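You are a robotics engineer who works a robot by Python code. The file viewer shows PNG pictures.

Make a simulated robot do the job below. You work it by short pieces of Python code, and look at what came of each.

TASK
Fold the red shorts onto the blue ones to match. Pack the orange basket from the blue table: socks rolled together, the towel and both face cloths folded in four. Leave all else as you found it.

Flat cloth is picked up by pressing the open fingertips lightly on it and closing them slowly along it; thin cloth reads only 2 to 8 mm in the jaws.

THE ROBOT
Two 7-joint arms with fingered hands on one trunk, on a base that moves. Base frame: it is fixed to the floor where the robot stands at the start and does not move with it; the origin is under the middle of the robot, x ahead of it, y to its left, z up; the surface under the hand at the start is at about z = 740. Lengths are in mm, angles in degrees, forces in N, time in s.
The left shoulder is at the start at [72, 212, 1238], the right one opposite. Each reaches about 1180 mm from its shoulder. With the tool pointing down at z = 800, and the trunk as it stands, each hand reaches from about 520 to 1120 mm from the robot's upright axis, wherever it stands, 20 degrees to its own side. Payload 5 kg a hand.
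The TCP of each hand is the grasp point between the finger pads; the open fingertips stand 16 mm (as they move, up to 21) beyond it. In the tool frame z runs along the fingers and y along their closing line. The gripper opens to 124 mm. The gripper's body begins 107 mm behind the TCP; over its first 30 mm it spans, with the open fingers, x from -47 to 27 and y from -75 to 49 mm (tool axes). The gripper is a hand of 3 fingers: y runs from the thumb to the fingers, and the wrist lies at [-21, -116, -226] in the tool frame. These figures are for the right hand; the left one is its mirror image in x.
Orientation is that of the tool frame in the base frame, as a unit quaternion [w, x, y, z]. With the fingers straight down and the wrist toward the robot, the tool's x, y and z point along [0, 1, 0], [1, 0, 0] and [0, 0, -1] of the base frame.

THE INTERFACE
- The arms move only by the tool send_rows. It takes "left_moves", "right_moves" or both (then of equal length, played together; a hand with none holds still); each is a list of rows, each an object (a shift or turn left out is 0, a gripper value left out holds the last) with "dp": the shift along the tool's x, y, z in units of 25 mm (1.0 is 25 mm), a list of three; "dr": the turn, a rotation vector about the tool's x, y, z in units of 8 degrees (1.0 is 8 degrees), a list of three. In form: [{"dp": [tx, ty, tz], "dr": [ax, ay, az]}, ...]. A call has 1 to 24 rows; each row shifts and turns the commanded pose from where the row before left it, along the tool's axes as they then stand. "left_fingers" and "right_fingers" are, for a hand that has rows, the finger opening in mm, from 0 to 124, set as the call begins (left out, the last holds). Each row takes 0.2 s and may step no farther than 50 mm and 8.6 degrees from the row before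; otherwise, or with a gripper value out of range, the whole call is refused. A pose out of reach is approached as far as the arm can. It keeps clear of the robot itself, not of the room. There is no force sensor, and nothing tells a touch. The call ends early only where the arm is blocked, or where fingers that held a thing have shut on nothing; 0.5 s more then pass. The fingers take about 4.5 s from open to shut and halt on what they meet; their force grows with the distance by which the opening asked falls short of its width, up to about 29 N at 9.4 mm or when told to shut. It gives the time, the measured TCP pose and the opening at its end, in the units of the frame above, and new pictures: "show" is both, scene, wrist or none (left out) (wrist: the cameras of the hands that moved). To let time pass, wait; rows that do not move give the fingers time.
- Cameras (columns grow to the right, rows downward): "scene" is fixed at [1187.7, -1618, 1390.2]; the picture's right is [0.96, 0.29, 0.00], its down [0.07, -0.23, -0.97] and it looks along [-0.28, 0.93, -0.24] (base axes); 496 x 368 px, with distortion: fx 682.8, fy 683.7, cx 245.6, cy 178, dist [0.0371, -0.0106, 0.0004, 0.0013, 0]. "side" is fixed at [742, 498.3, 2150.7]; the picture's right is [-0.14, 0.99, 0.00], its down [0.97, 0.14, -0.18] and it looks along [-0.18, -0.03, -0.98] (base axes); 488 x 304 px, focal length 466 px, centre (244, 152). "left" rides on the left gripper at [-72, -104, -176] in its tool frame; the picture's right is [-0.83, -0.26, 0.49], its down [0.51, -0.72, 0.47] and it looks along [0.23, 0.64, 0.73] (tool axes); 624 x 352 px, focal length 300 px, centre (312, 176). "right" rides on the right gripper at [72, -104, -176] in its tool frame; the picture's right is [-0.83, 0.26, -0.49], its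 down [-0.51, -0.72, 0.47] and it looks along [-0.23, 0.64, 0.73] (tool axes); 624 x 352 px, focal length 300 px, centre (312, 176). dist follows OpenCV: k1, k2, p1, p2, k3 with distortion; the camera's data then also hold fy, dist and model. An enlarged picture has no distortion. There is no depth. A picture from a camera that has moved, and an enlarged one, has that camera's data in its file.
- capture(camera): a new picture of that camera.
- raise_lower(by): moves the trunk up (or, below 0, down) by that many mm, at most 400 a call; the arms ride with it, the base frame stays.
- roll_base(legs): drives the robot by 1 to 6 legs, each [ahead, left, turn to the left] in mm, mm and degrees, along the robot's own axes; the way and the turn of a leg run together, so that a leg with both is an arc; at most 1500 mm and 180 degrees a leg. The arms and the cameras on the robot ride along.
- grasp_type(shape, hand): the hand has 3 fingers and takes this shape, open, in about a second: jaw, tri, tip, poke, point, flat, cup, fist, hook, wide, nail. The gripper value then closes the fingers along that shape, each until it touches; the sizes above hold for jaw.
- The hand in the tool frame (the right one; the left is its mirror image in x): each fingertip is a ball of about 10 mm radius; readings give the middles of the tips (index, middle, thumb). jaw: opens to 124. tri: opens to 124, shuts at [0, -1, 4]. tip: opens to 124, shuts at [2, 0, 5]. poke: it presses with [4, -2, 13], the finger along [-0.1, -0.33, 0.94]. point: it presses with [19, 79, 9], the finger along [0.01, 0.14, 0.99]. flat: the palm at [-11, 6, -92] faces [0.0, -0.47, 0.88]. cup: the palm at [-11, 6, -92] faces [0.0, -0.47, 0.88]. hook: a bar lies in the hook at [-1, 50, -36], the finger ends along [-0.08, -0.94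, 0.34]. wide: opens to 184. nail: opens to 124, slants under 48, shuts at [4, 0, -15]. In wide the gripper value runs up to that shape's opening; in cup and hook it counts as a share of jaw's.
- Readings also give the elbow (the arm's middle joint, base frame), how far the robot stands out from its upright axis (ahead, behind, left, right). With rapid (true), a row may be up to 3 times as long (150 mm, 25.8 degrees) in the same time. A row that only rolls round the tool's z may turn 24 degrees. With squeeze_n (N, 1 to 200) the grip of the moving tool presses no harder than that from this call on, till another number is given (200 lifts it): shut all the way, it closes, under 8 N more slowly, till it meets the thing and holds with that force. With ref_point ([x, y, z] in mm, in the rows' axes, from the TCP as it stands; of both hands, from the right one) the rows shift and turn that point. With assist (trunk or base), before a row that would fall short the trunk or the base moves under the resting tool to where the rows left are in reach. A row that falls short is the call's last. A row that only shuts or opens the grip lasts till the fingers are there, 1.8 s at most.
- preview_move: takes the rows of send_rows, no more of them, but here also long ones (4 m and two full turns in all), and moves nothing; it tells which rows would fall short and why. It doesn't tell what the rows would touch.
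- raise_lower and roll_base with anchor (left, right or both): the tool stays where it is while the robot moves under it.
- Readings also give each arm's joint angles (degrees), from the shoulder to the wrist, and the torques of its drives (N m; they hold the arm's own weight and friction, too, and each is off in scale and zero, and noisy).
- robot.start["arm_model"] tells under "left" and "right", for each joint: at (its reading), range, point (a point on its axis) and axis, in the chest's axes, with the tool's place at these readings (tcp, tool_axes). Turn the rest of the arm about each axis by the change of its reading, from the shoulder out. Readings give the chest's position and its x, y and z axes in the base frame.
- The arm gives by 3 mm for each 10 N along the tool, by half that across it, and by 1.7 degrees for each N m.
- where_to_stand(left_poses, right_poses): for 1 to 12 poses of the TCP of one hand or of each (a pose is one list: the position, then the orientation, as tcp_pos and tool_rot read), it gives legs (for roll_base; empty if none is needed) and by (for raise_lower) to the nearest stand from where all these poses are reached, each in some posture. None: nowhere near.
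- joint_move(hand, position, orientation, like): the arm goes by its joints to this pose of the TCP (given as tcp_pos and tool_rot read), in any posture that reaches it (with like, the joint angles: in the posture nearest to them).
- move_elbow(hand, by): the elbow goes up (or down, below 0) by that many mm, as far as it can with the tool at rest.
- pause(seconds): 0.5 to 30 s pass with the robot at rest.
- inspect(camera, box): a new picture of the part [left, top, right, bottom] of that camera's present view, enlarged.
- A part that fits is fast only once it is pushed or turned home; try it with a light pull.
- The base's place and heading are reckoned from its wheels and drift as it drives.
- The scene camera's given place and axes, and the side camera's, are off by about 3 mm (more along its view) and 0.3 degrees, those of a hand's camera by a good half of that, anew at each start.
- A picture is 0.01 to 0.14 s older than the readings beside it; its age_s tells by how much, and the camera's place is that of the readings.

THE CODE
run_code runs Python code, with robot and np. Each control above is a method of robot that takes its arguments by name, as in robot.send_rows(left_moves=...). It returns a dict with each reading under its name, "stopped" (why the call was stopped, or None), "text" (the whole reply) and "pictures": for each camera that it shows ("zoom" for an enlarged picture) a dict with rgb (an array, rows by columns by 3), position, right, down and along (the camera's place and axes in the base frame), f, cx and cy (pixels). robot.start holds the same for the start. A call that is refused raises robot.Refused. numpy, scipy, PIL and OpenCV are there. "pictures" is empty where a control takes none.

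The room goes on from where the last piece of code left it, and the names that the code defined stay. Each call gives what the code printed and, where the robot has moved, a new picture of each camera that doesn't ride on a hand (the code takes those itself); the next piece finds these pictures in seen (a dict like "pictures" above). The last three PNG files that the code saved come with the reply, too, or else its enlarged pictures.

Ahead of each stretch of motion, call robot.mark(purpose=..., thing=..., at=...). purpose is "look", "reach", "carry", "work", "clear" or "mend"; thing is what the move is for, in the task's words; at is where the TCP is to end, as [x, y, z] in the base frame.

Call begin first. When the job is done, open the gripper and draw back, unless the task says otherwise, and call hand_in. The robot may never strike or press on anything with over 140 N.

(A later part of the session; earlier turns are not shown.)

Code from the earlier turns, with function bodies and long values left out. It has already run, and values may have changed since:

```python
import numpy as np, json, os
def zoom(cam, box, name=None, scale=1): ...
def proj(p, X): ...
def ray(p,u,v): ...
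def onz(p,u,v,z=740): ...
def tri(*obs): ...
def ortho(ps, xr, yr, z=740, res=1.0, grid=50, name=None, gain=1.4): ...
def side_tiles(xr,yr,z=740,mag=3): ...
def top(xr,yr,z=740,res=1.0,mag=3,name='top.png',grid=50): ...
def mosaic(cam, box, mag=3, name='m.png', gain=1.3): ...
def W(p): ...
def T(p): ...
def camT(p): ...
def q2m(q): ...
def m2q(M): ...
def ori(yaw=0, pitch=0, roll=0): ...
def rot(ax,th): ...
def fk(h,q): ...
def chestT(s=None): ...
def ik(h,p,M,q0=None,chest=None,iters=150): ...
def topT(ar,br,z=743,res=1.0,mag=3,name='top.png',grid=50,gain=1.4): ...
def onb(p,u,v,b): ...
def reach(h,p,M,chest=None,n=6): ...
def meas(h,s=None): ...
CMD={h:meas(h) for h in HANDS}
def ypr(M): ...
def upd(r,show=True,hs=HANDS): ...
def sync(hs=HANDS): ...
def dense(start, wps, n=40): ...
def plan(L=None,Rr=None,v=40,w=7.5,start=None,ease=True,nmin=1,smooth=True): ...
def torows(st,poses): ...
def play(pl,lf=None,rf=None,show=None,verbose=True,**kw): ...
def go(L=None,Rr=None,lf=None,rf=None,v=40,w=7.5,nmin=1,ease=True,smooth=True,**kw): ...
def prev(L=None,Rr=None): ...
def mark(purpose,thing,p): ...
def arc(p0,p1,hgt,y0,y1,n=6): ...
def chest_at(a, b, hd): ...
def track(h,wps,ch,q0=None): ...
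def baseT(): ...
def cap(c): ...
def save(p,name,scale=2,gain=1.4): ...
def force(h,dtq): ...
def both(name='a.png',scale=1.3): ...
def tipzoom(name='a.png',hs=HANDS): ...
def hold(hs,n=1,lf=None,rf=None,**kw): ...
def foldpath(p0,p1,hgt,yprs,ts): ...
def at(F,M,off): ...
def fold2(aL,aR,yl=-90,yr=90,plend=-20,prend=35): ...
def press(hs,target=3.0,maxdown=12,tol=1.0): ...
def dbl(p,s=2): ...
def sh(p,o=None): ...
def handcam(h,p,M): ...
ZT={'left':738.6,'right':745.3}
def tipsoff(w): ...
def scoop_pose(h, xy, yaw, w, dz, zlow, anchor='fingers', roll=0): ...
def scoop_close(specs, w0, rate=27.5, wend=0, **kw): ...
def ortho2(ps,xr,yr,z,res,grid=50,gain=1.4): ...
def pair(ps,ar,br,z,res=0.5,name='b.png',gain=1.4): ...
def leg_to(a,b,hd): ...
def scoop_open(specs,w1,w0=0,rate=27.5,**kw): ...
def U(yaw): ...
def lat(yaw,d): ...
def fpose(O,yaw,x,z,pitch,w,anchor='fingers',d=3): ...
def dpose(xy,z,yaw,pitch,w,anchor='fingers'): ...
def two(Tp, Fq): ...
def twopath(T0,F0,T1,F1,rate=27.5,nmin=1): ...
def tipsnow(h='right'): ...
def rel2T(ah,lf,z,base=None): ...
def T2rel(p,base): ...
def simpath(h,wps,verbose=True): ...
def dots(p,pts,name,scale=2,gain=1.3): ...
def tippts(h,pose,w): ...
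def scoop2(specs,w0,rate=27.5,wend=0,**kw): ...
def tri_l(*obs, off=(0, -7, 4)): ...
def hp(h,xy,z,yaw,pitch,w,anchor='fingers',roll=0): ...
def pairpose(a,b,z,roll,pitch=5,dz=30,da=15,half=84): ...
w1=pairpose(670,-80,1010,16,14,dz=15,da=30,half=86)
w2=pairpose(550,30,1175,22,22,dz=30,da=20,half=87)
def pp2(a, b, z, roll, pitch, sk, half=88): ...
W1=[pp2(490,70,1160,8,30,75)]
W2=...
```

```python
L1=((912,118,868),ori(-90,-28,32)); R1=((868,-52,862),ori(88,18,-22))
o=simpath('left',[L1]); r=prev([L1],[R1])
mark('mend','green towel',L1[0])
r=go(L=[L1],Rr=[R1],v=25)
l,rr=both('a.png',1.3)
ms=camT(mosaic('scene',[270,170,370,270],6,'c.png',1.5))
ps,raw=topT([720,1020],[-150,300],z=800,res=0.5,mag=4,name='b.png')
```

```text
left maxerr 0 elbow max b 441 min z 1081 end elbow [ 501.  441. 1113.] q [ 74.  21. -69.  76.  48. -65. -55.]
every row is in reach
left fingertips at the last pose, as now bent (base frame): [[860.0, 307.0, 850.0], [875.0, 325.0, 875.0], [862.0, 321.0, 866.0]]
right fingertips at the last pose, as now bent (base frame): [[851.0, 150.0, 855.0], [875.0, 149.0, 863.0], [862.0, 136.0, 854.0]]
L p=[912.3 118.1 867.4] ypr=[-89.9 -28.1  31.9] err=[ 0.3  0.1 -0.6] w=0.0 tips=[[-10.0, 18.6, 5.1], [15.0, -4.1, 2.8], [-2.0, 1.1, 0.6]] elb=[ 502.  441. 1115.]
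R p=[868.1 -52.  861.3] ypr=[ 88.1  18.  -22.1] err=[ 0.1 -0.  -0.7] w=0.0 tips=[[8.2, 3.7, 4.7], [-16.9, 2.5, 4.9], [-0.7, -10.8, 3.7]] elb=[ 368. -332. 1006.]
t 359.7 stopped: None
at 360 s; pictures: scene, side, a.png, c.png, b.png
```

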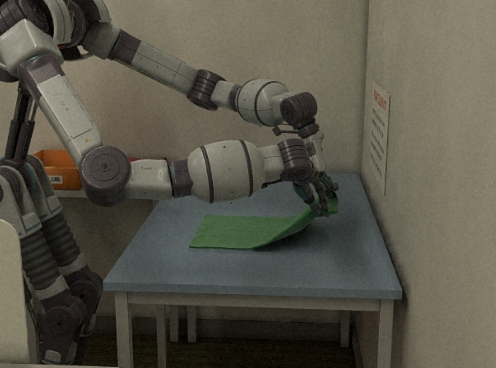

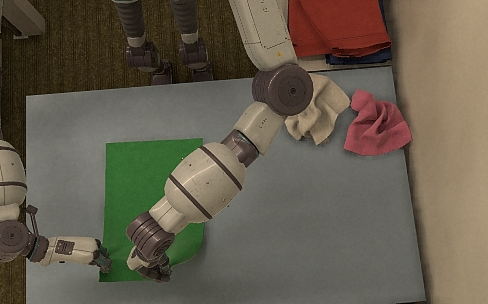

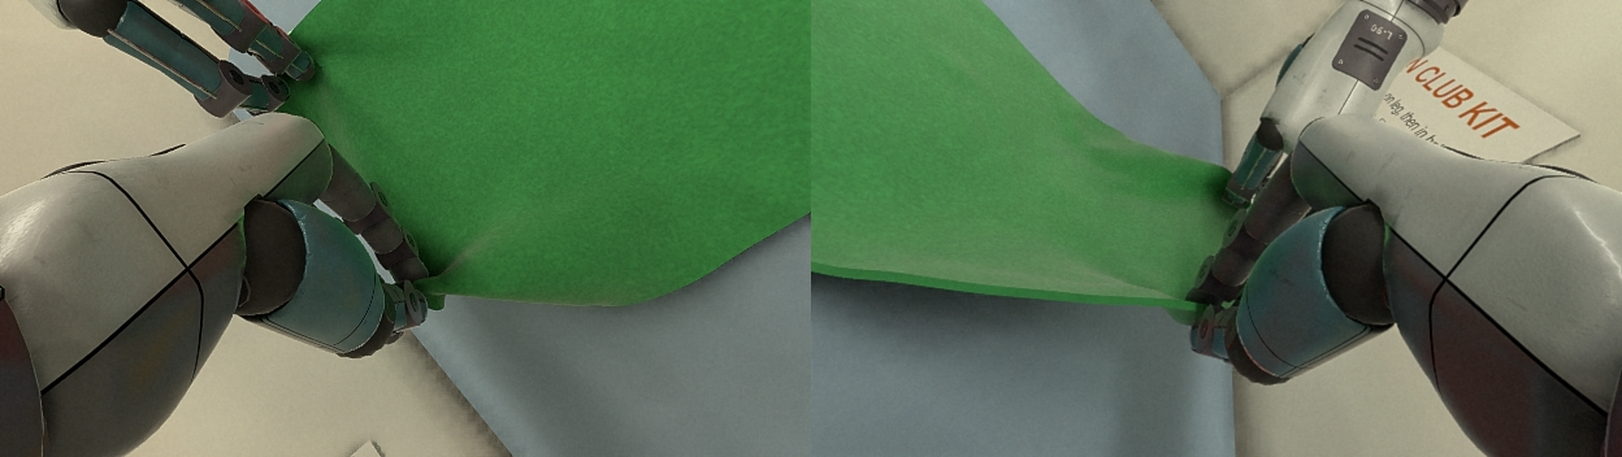

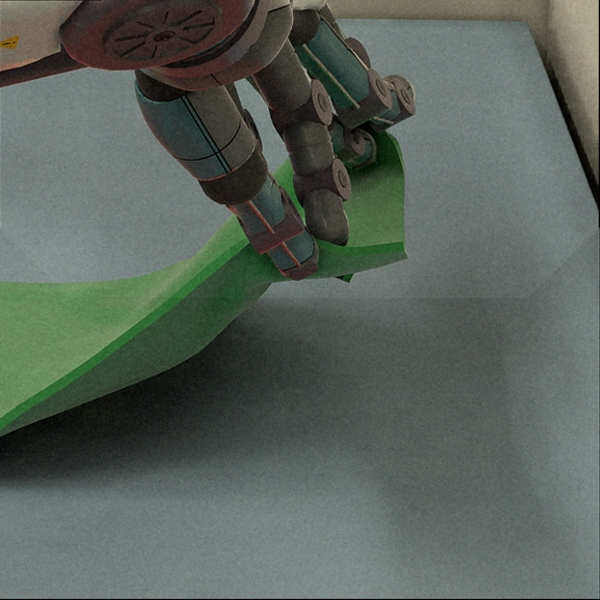

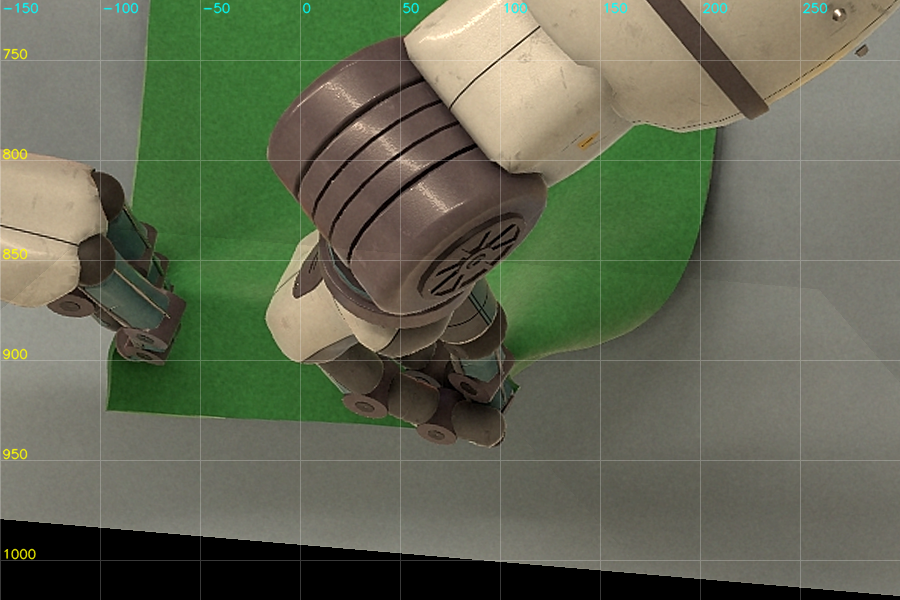

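```python
o,d=ray(ms,349,281)
for b in (100,120,140,160): print(b,(o+d*(b-o[1])/d[1]).round())
ms=camT(mosaic('scene',[300,190,350,235],6,None,1.5)); save(ms,'c.png',3.5,1.8)
zl=camT(zoom('left',[300,180,520,304])); save(zl,'a.png',2,1.5)
```

```text
100 [905. 100. 787.]
120 [906. 120. 781.]
140 [907. 140. 775.]
160 [908. 160. 769.]
at 360 s; pictures: c.png, a.png
```

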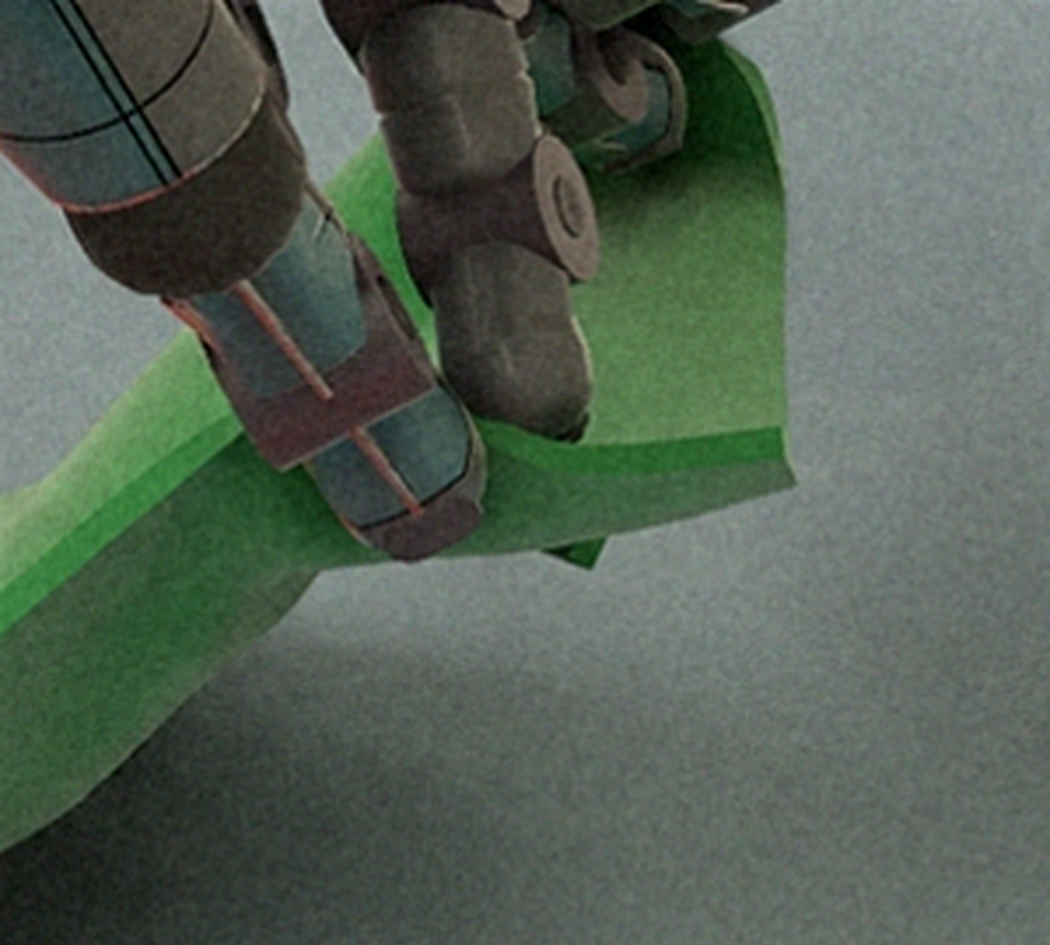

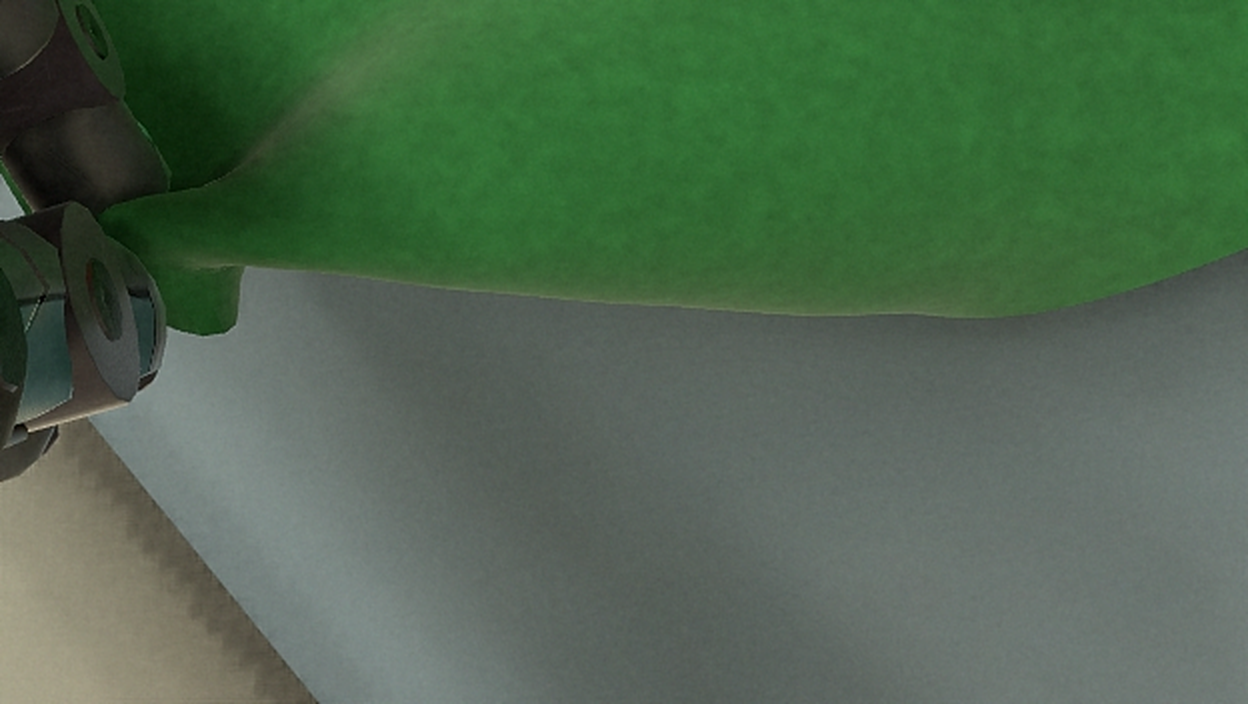

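```python
Lw=[((918,126,829),ori(-90,-26,30)),((890,88,814),ori(-90,-22,25)),((858,48,794),ori(-90,-15,18))]
Rw=[((875,-48,822),ori(88,22,-18)),((880,-66,788),ori(88,25,-12)),((882,-74,770),ori(88,27,-8))]
r=prev(Lw,Rw)
mark('mend','green towel',Lw[-1][0])
r=go(L=Lw,Rr=Rw,v=24)
l,rr=both('a.png',1.3)
ps,raw=topT([650,1020],[-150,300],z=760,res=0.5,mag=4,name='b.png')
```

```text
every row is in reach
left fingertips at the last pose, as now bent (base frame): [[822.0, 223.0, 781.0], [839.0, 247.0, 797.0], [825.0, 240.0, 792.0]]
right fingertips at the last pose, as now bent (base frame): [[868.0, 132.0, 765.0], [893.0, 134.0, 767.0], [879.0, 119.0, 760.0]]
L p=[857.6  48.4 793.8] ypr=[-89.9 -15.   18. ] err=[-0.4  0.4 -0.2] w=0.0 tips=[[-10.0, 18.6, 5.1], [15.0, -4.1, 2.8], [-2.0, 1.1, 0.6]] elb=[ 487.  405. 1072.]
R p=[882.5 -73.9 768.9] ypr=[87.8 27.  -8. ] err=[ 0.5  0.1 -1.1] w=0.0 tips=[[8.2, 3.7, 4.7], [-16.9, 2.5, 4.9], [-0.7, -10.8, 3.7]] elb=[ 436. -265. 1032.]
t 362.2 stopped: None
at 362 s; pictures: scene, side, a.png, b.png
```

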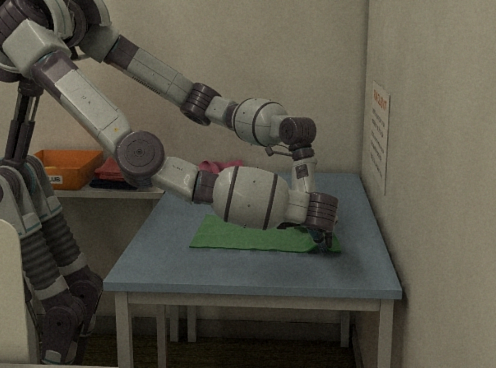

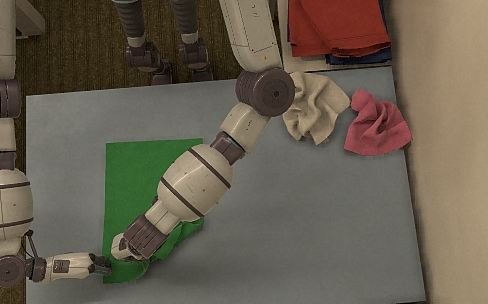

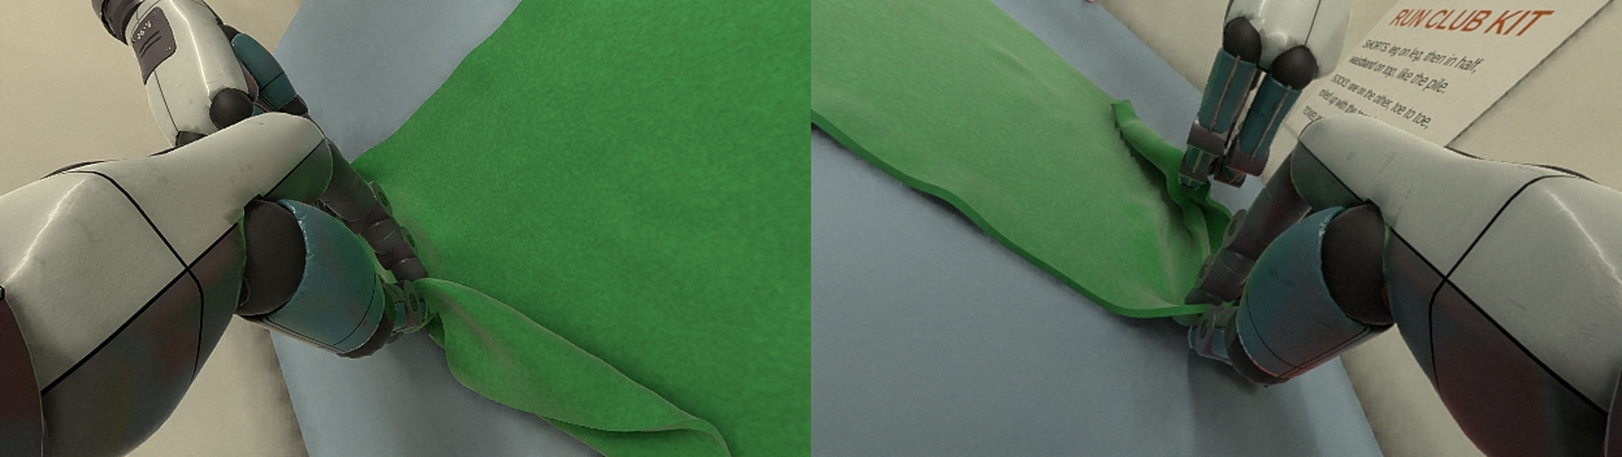

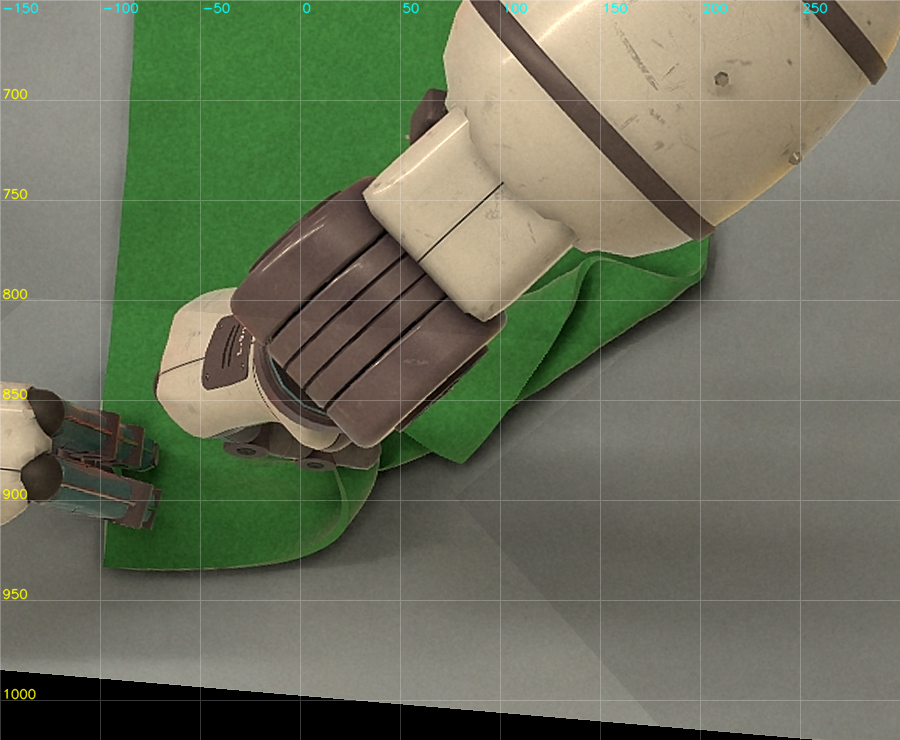

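```python
Lw=[((878,64,778),ori(-90,-18,18)),((903,85,767),ori(-90,-18,16))]
mark('mend','green towel',(932,108,760))
r=go(L=Lw,v=20)
l,rr=both('a.png',1.3)
ps,raw=topT([650,1020],[-150,300],z=752,res=0.5,mag=4,name='b.png')
```

```text
L p=[902.7  85.4 766.7] ypr=[-90.2 -17.8  15.9] err=[-0.3  0.4 -0.3] w=0.0 tips=[[-10.0, 18.6, 5.1], [15.0, -4.1, 2.8], [-2.0, 1.1, 0.6]] elb=[ 501.  376. 1084.]
t 363.8 stopped: None
at 364 s; pictures: scene, side, a.png, b.png
```

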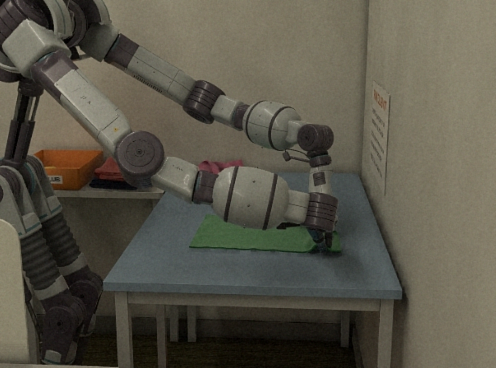

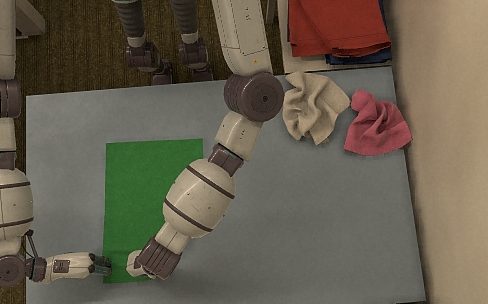

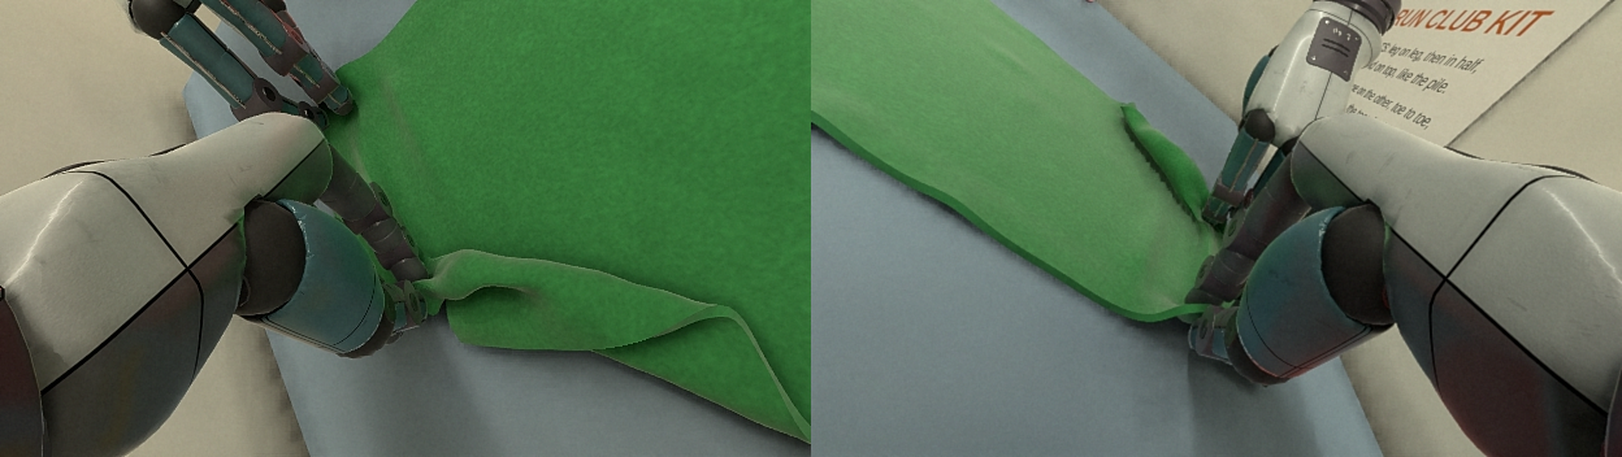

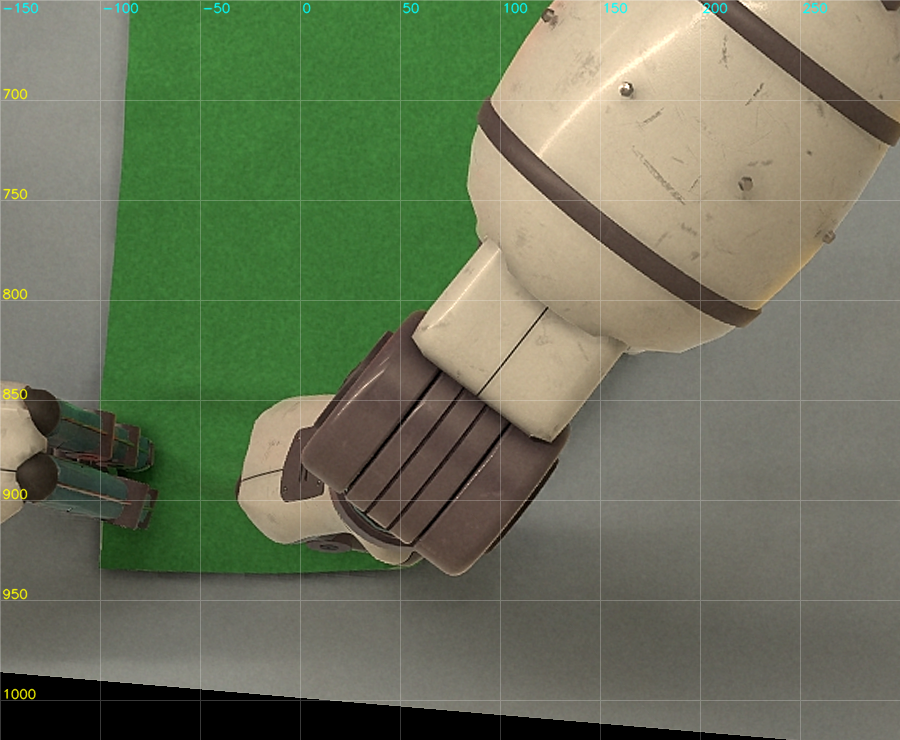

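```python
zl=camT(zoom('left',[300,170,520,294])); save(zl,'a.png',2,1.5)
pair([l],[740,960],[20,260],ZT['left']+12,0.25,'b.png')
ms=camT(mosaic('scene',[295,205,350,255],6,None,1.5)); save(ms,'c.png',3,1.8)
```

```text
at 364 s; pictures: a.png, b.png, c.png
```

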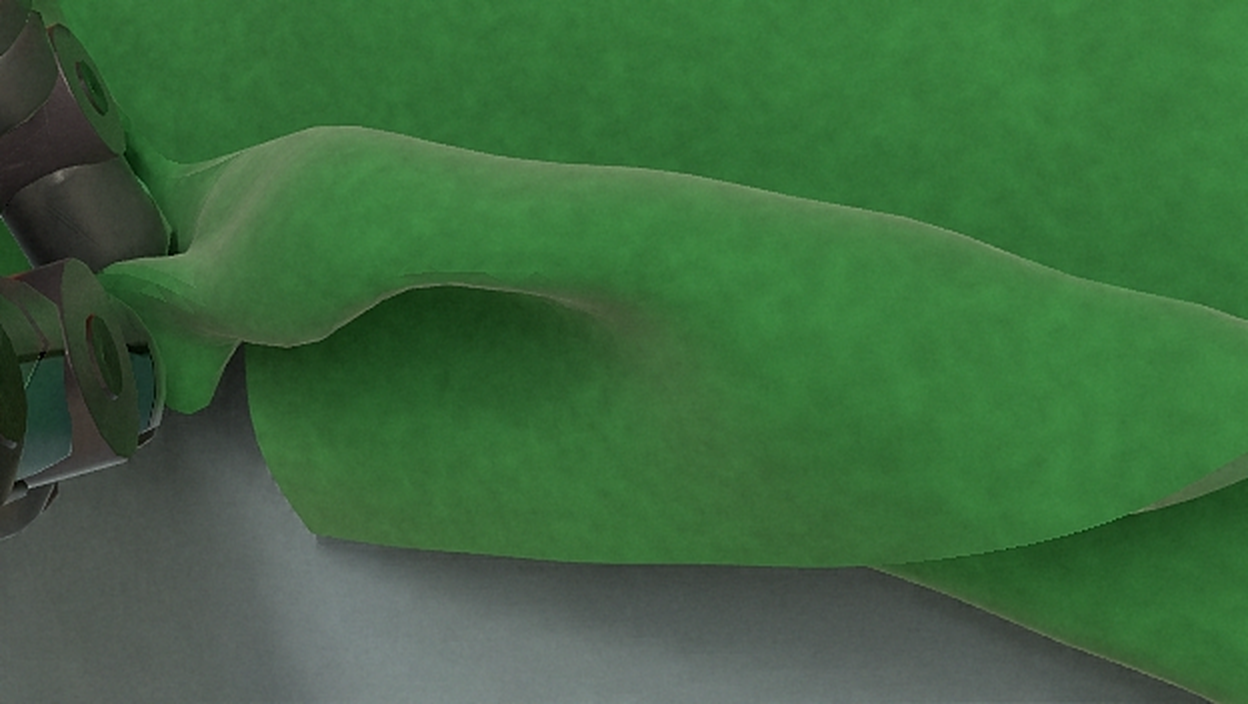

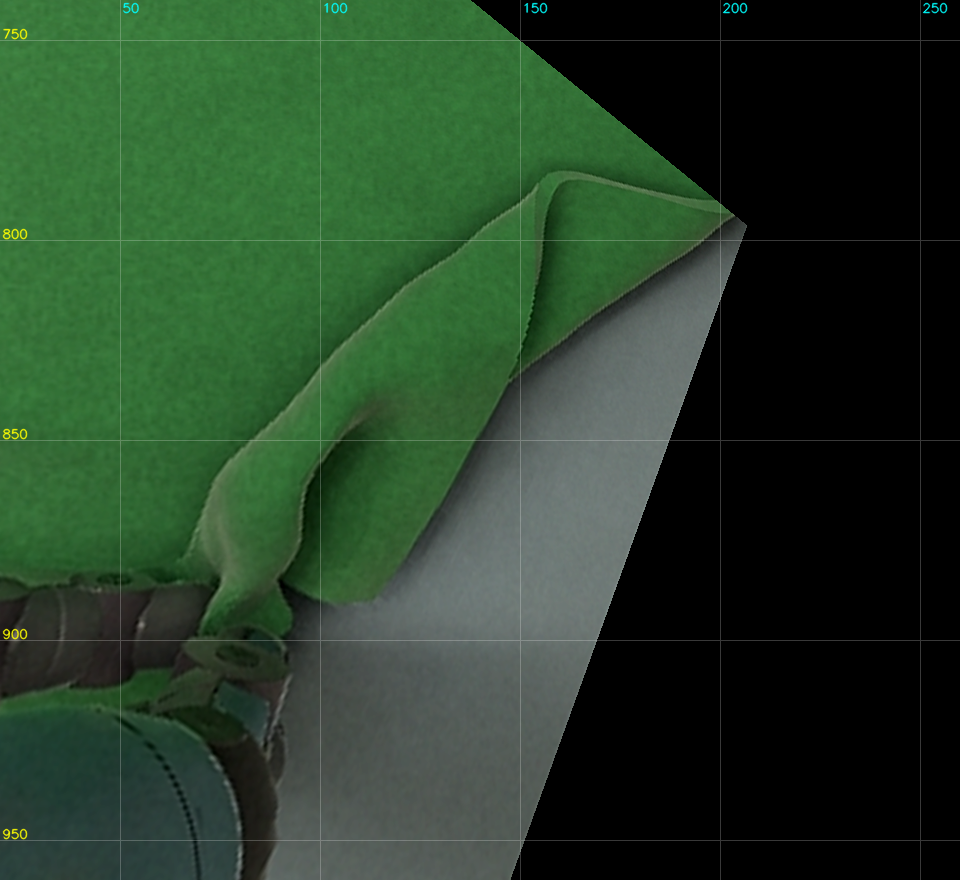

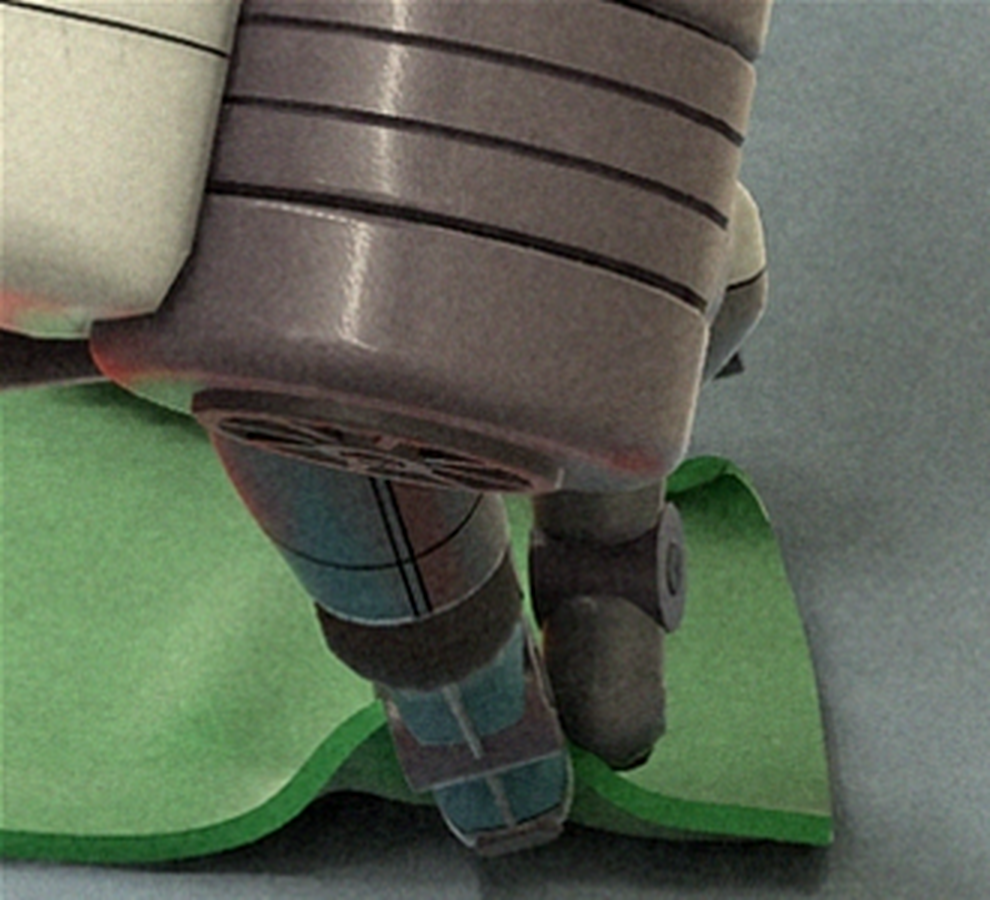

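```python
mark('mend','green towel',(876,100,765))
r=hold(['left'],2,lf=30,verbose=False)
pre=hp('left',(878,108),55,-80,30,30,'thumb')
r=go(L=[((903,85,810),ori(-88,0,8)),pre],v=25)
l,rr=both('a.png',1.3)
pair([l],[740,960],[20,260],ZT['left']+8,0.25,'b.png')
ps,raw=topT([480,1000],[-150,280],z=748,res=0.55,mag=4,name='c.png')
```

```text
L p=[881.6  87.3 808.7] ypr=[-79.8  29.9   0. ] err=[ 0.  -0.2 -0.9] w=29.4 tips=[[-7.4, 24.9, 4.8], [15.8, 24.2, 4.7], [0.0, -25.3, 4.4]] elb=[ 441.  410. 1018.]
t 367.8 stopped: None
at 368 s; pictures: scene, side, a.png, b.png, c.png
```

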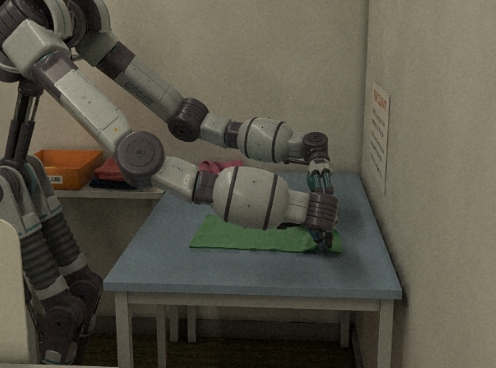

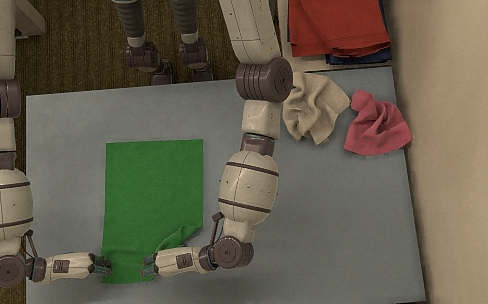

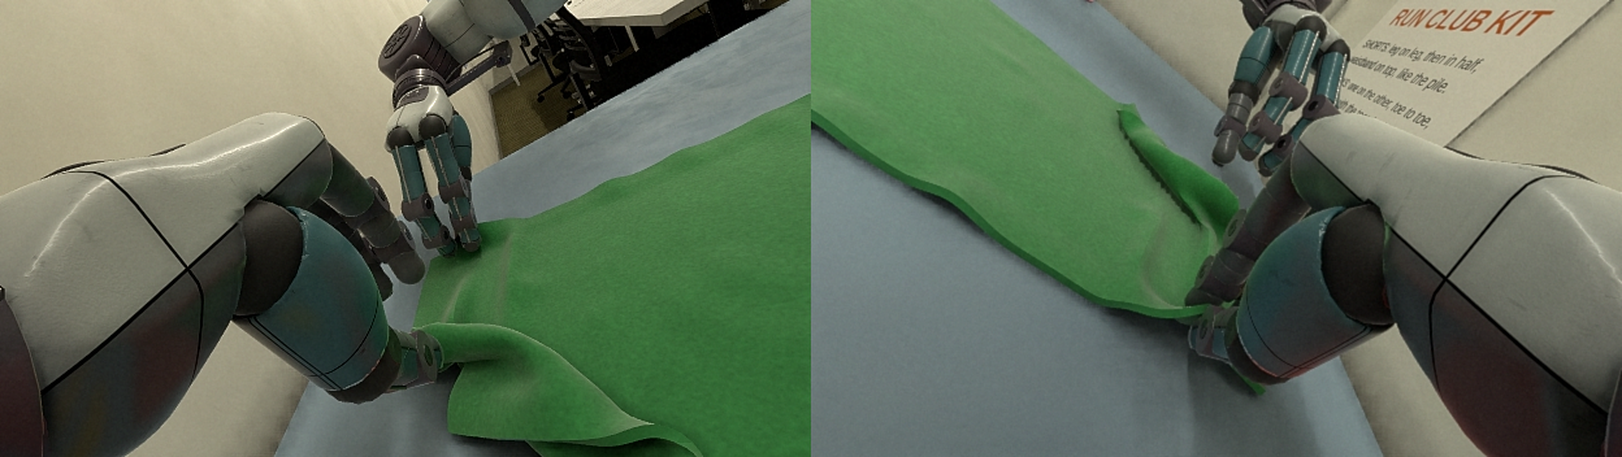

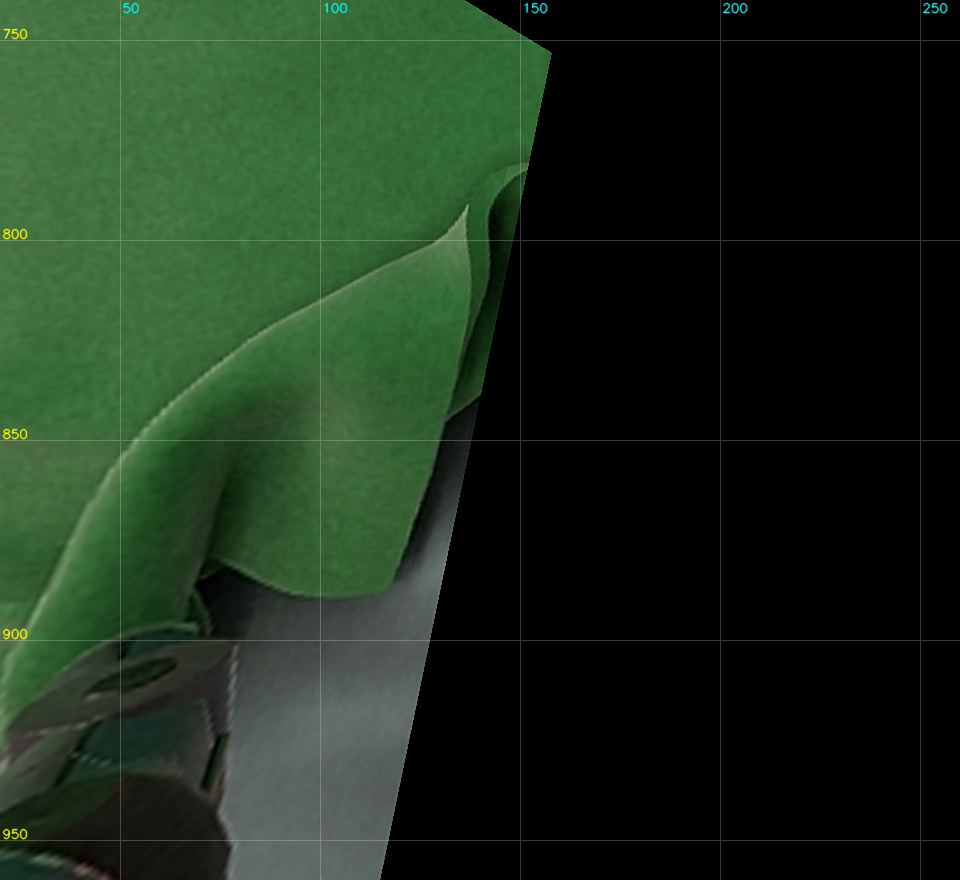

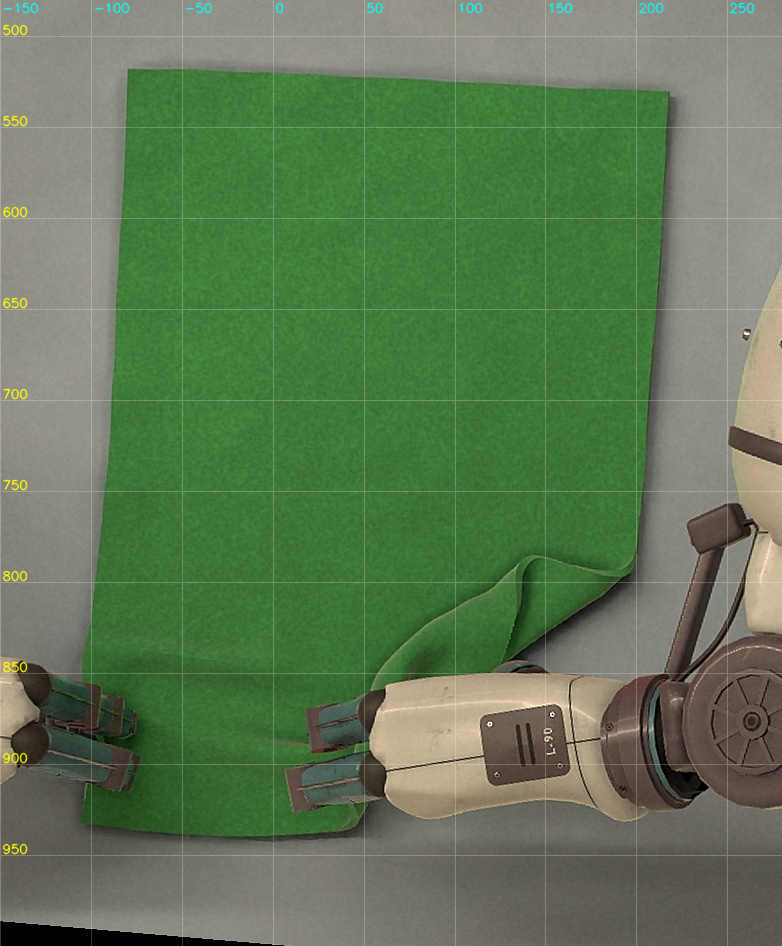

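```python
p0=hp('left',(877,106),9,-80,22,30,'thumb')
r=go(L=[p0],v=25)
press(['left'],target=2.2,maxdown=6,tol=0.8)
dzp=CMD['left'][0][2]-p0[0][2]
p1=hp('left',(955,186),9+dzp,-70,22,30,'thumb')
mark('mend','green towel',p1[0])
r=go(L=[p1],Rr=[((901,-76,764),ori(86,16,-3))],v=18)
l,rr=both('a.png',1.3)
ps,raw=topT([480,1000],[-150,280],z=748,res=0.55,mag=4,name='c.png')
```

```text
L p=[880.3  83.9 762.3] ypr=[-80.1  22.    0.1] err=[-0.6  0.4  1.7] w=29.8 tips=[[-7.4, 24.9, 4.8], [15.8, 24.2, 4.7], [1.2, -25.2, 5.2]] elb=[ 452.  393. 1024.]
t 368.8 stopped: None
press {'left': (np.float64(762.3), np.float64(1.7))}
L p=[961.8 164.1 762.6] ypr=[-70.1  22.2  -0.1] err=[-1.  -0.5  2. ] w=30.1 tips=[[-7.4, 24.9, 4.8], [15.8, 24.2, 4.7], [-0.2, -26.7, 4.0]] elb=[ 503.  363. 1083.]
R p=[900.7 -75.6 764.3] ypr=[85.7 16.1 -2.7] err=[-0.3  0.4  0.3] w=0.0 tips=[[8.2, 3.7, 4.7], [-16.9, 2.5, 4.9], [-0.7, -10.8, 3.7]] elb=[ 472. -244. 1067.]
t 370.9 stopped: None
at 371 s; pictures: scene, side, a.png, c.png
```

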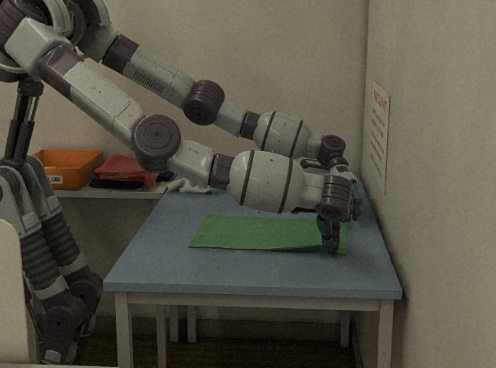

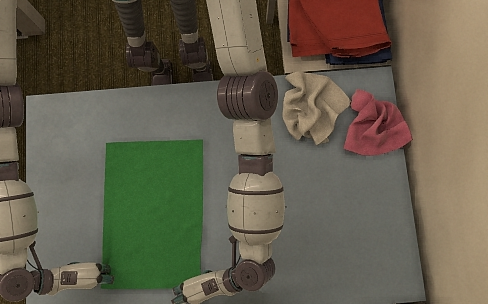

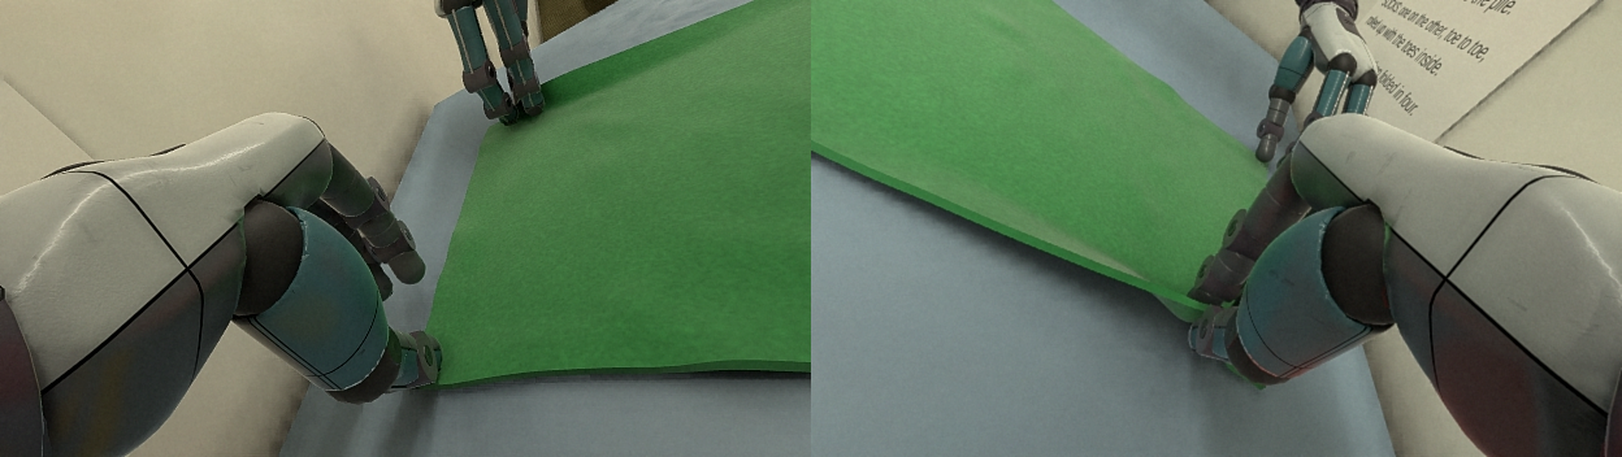

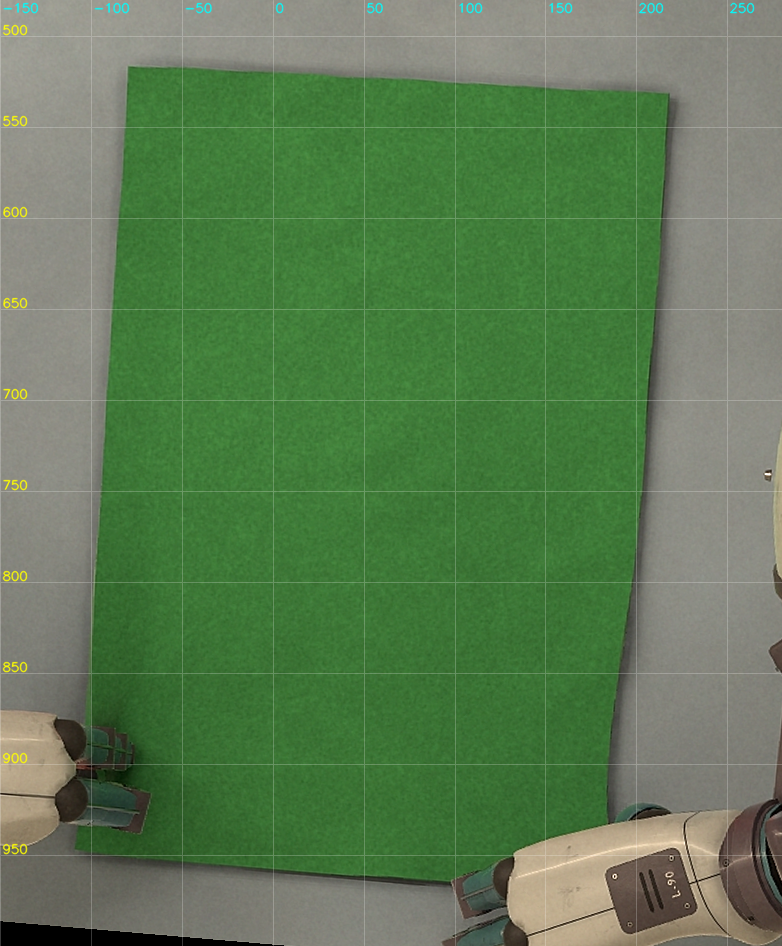

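```python
t_,f_=tipsoff(0); fr=(CMD['right'][0]+CMD['right'][1]@f_)
mark('clear','green towel',(901,-90,800))
# open with the fingers resting, so that the thumb slides out from under the edge
pl={'right':[at(fr+[0,0,min(3,i)],CMD['right'][1],tipsoff(min(50,5.5*(i+1)))[1]) for i in range(5)],
    'left':[(CMD['left'][0]+[0,0,3*(i+1)**1.5],CMD['left'][1]) for i in range(5)]}
r=play(pl,lf=50,rf=50,verbose=False)
xyL=np.array([908,166.]); xyR=np.array([895,-71.])
preL=scoop_pose('left',xyL,-8,50,-3,ZT['left']+50,'thumb'); preR=scoop_pose('right',xyR,1,50,-3,ZT['right']+50,'thumb')
mark('reach','green towel',preL[0]-[0,0,52])
r=go(L=[((955,165,820),ori(-50,12)),preL],Rr=[((905,-88,822),ori(60,8)),preR],v=30)
l,rr=both('a.png',1.3)
pair([l,rr],[840,1020],[-150,230],[ZT['left']+6,ZT['right']+6],0.5,'b.png')
ps,raw=topT([480,1000],[-150,280],z=748,res=0.55,mag=4,name='c.png')
```

```text
L p=[943.3 161.1 804. ] ypr=[-7.9 -1.   0. ] err=[-0.4  0.1 -0.3] w=49.9 tips=[[-8.7, 33.9, 5.3], [16.0, 34.3, 4.7], [0.4, -35.9, 4.4]] elb=[ 458.  430. 1045.]
R p=[931.5 -70.4 810.5] ypr=[ 0.9 -1.2  0.1] err=[ 0.5  0.  -0.5] w=50.5 tips=[[8.5, 35.5, 4.7], [-16.7, 35.0, 5.3], [0.0, -35.1, 4.1]] elb=[ 415. -269. 1012.]
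t 375.8 stopped: None
at 376 s; pictures: scene, side, a.png, b.png, c.png
```

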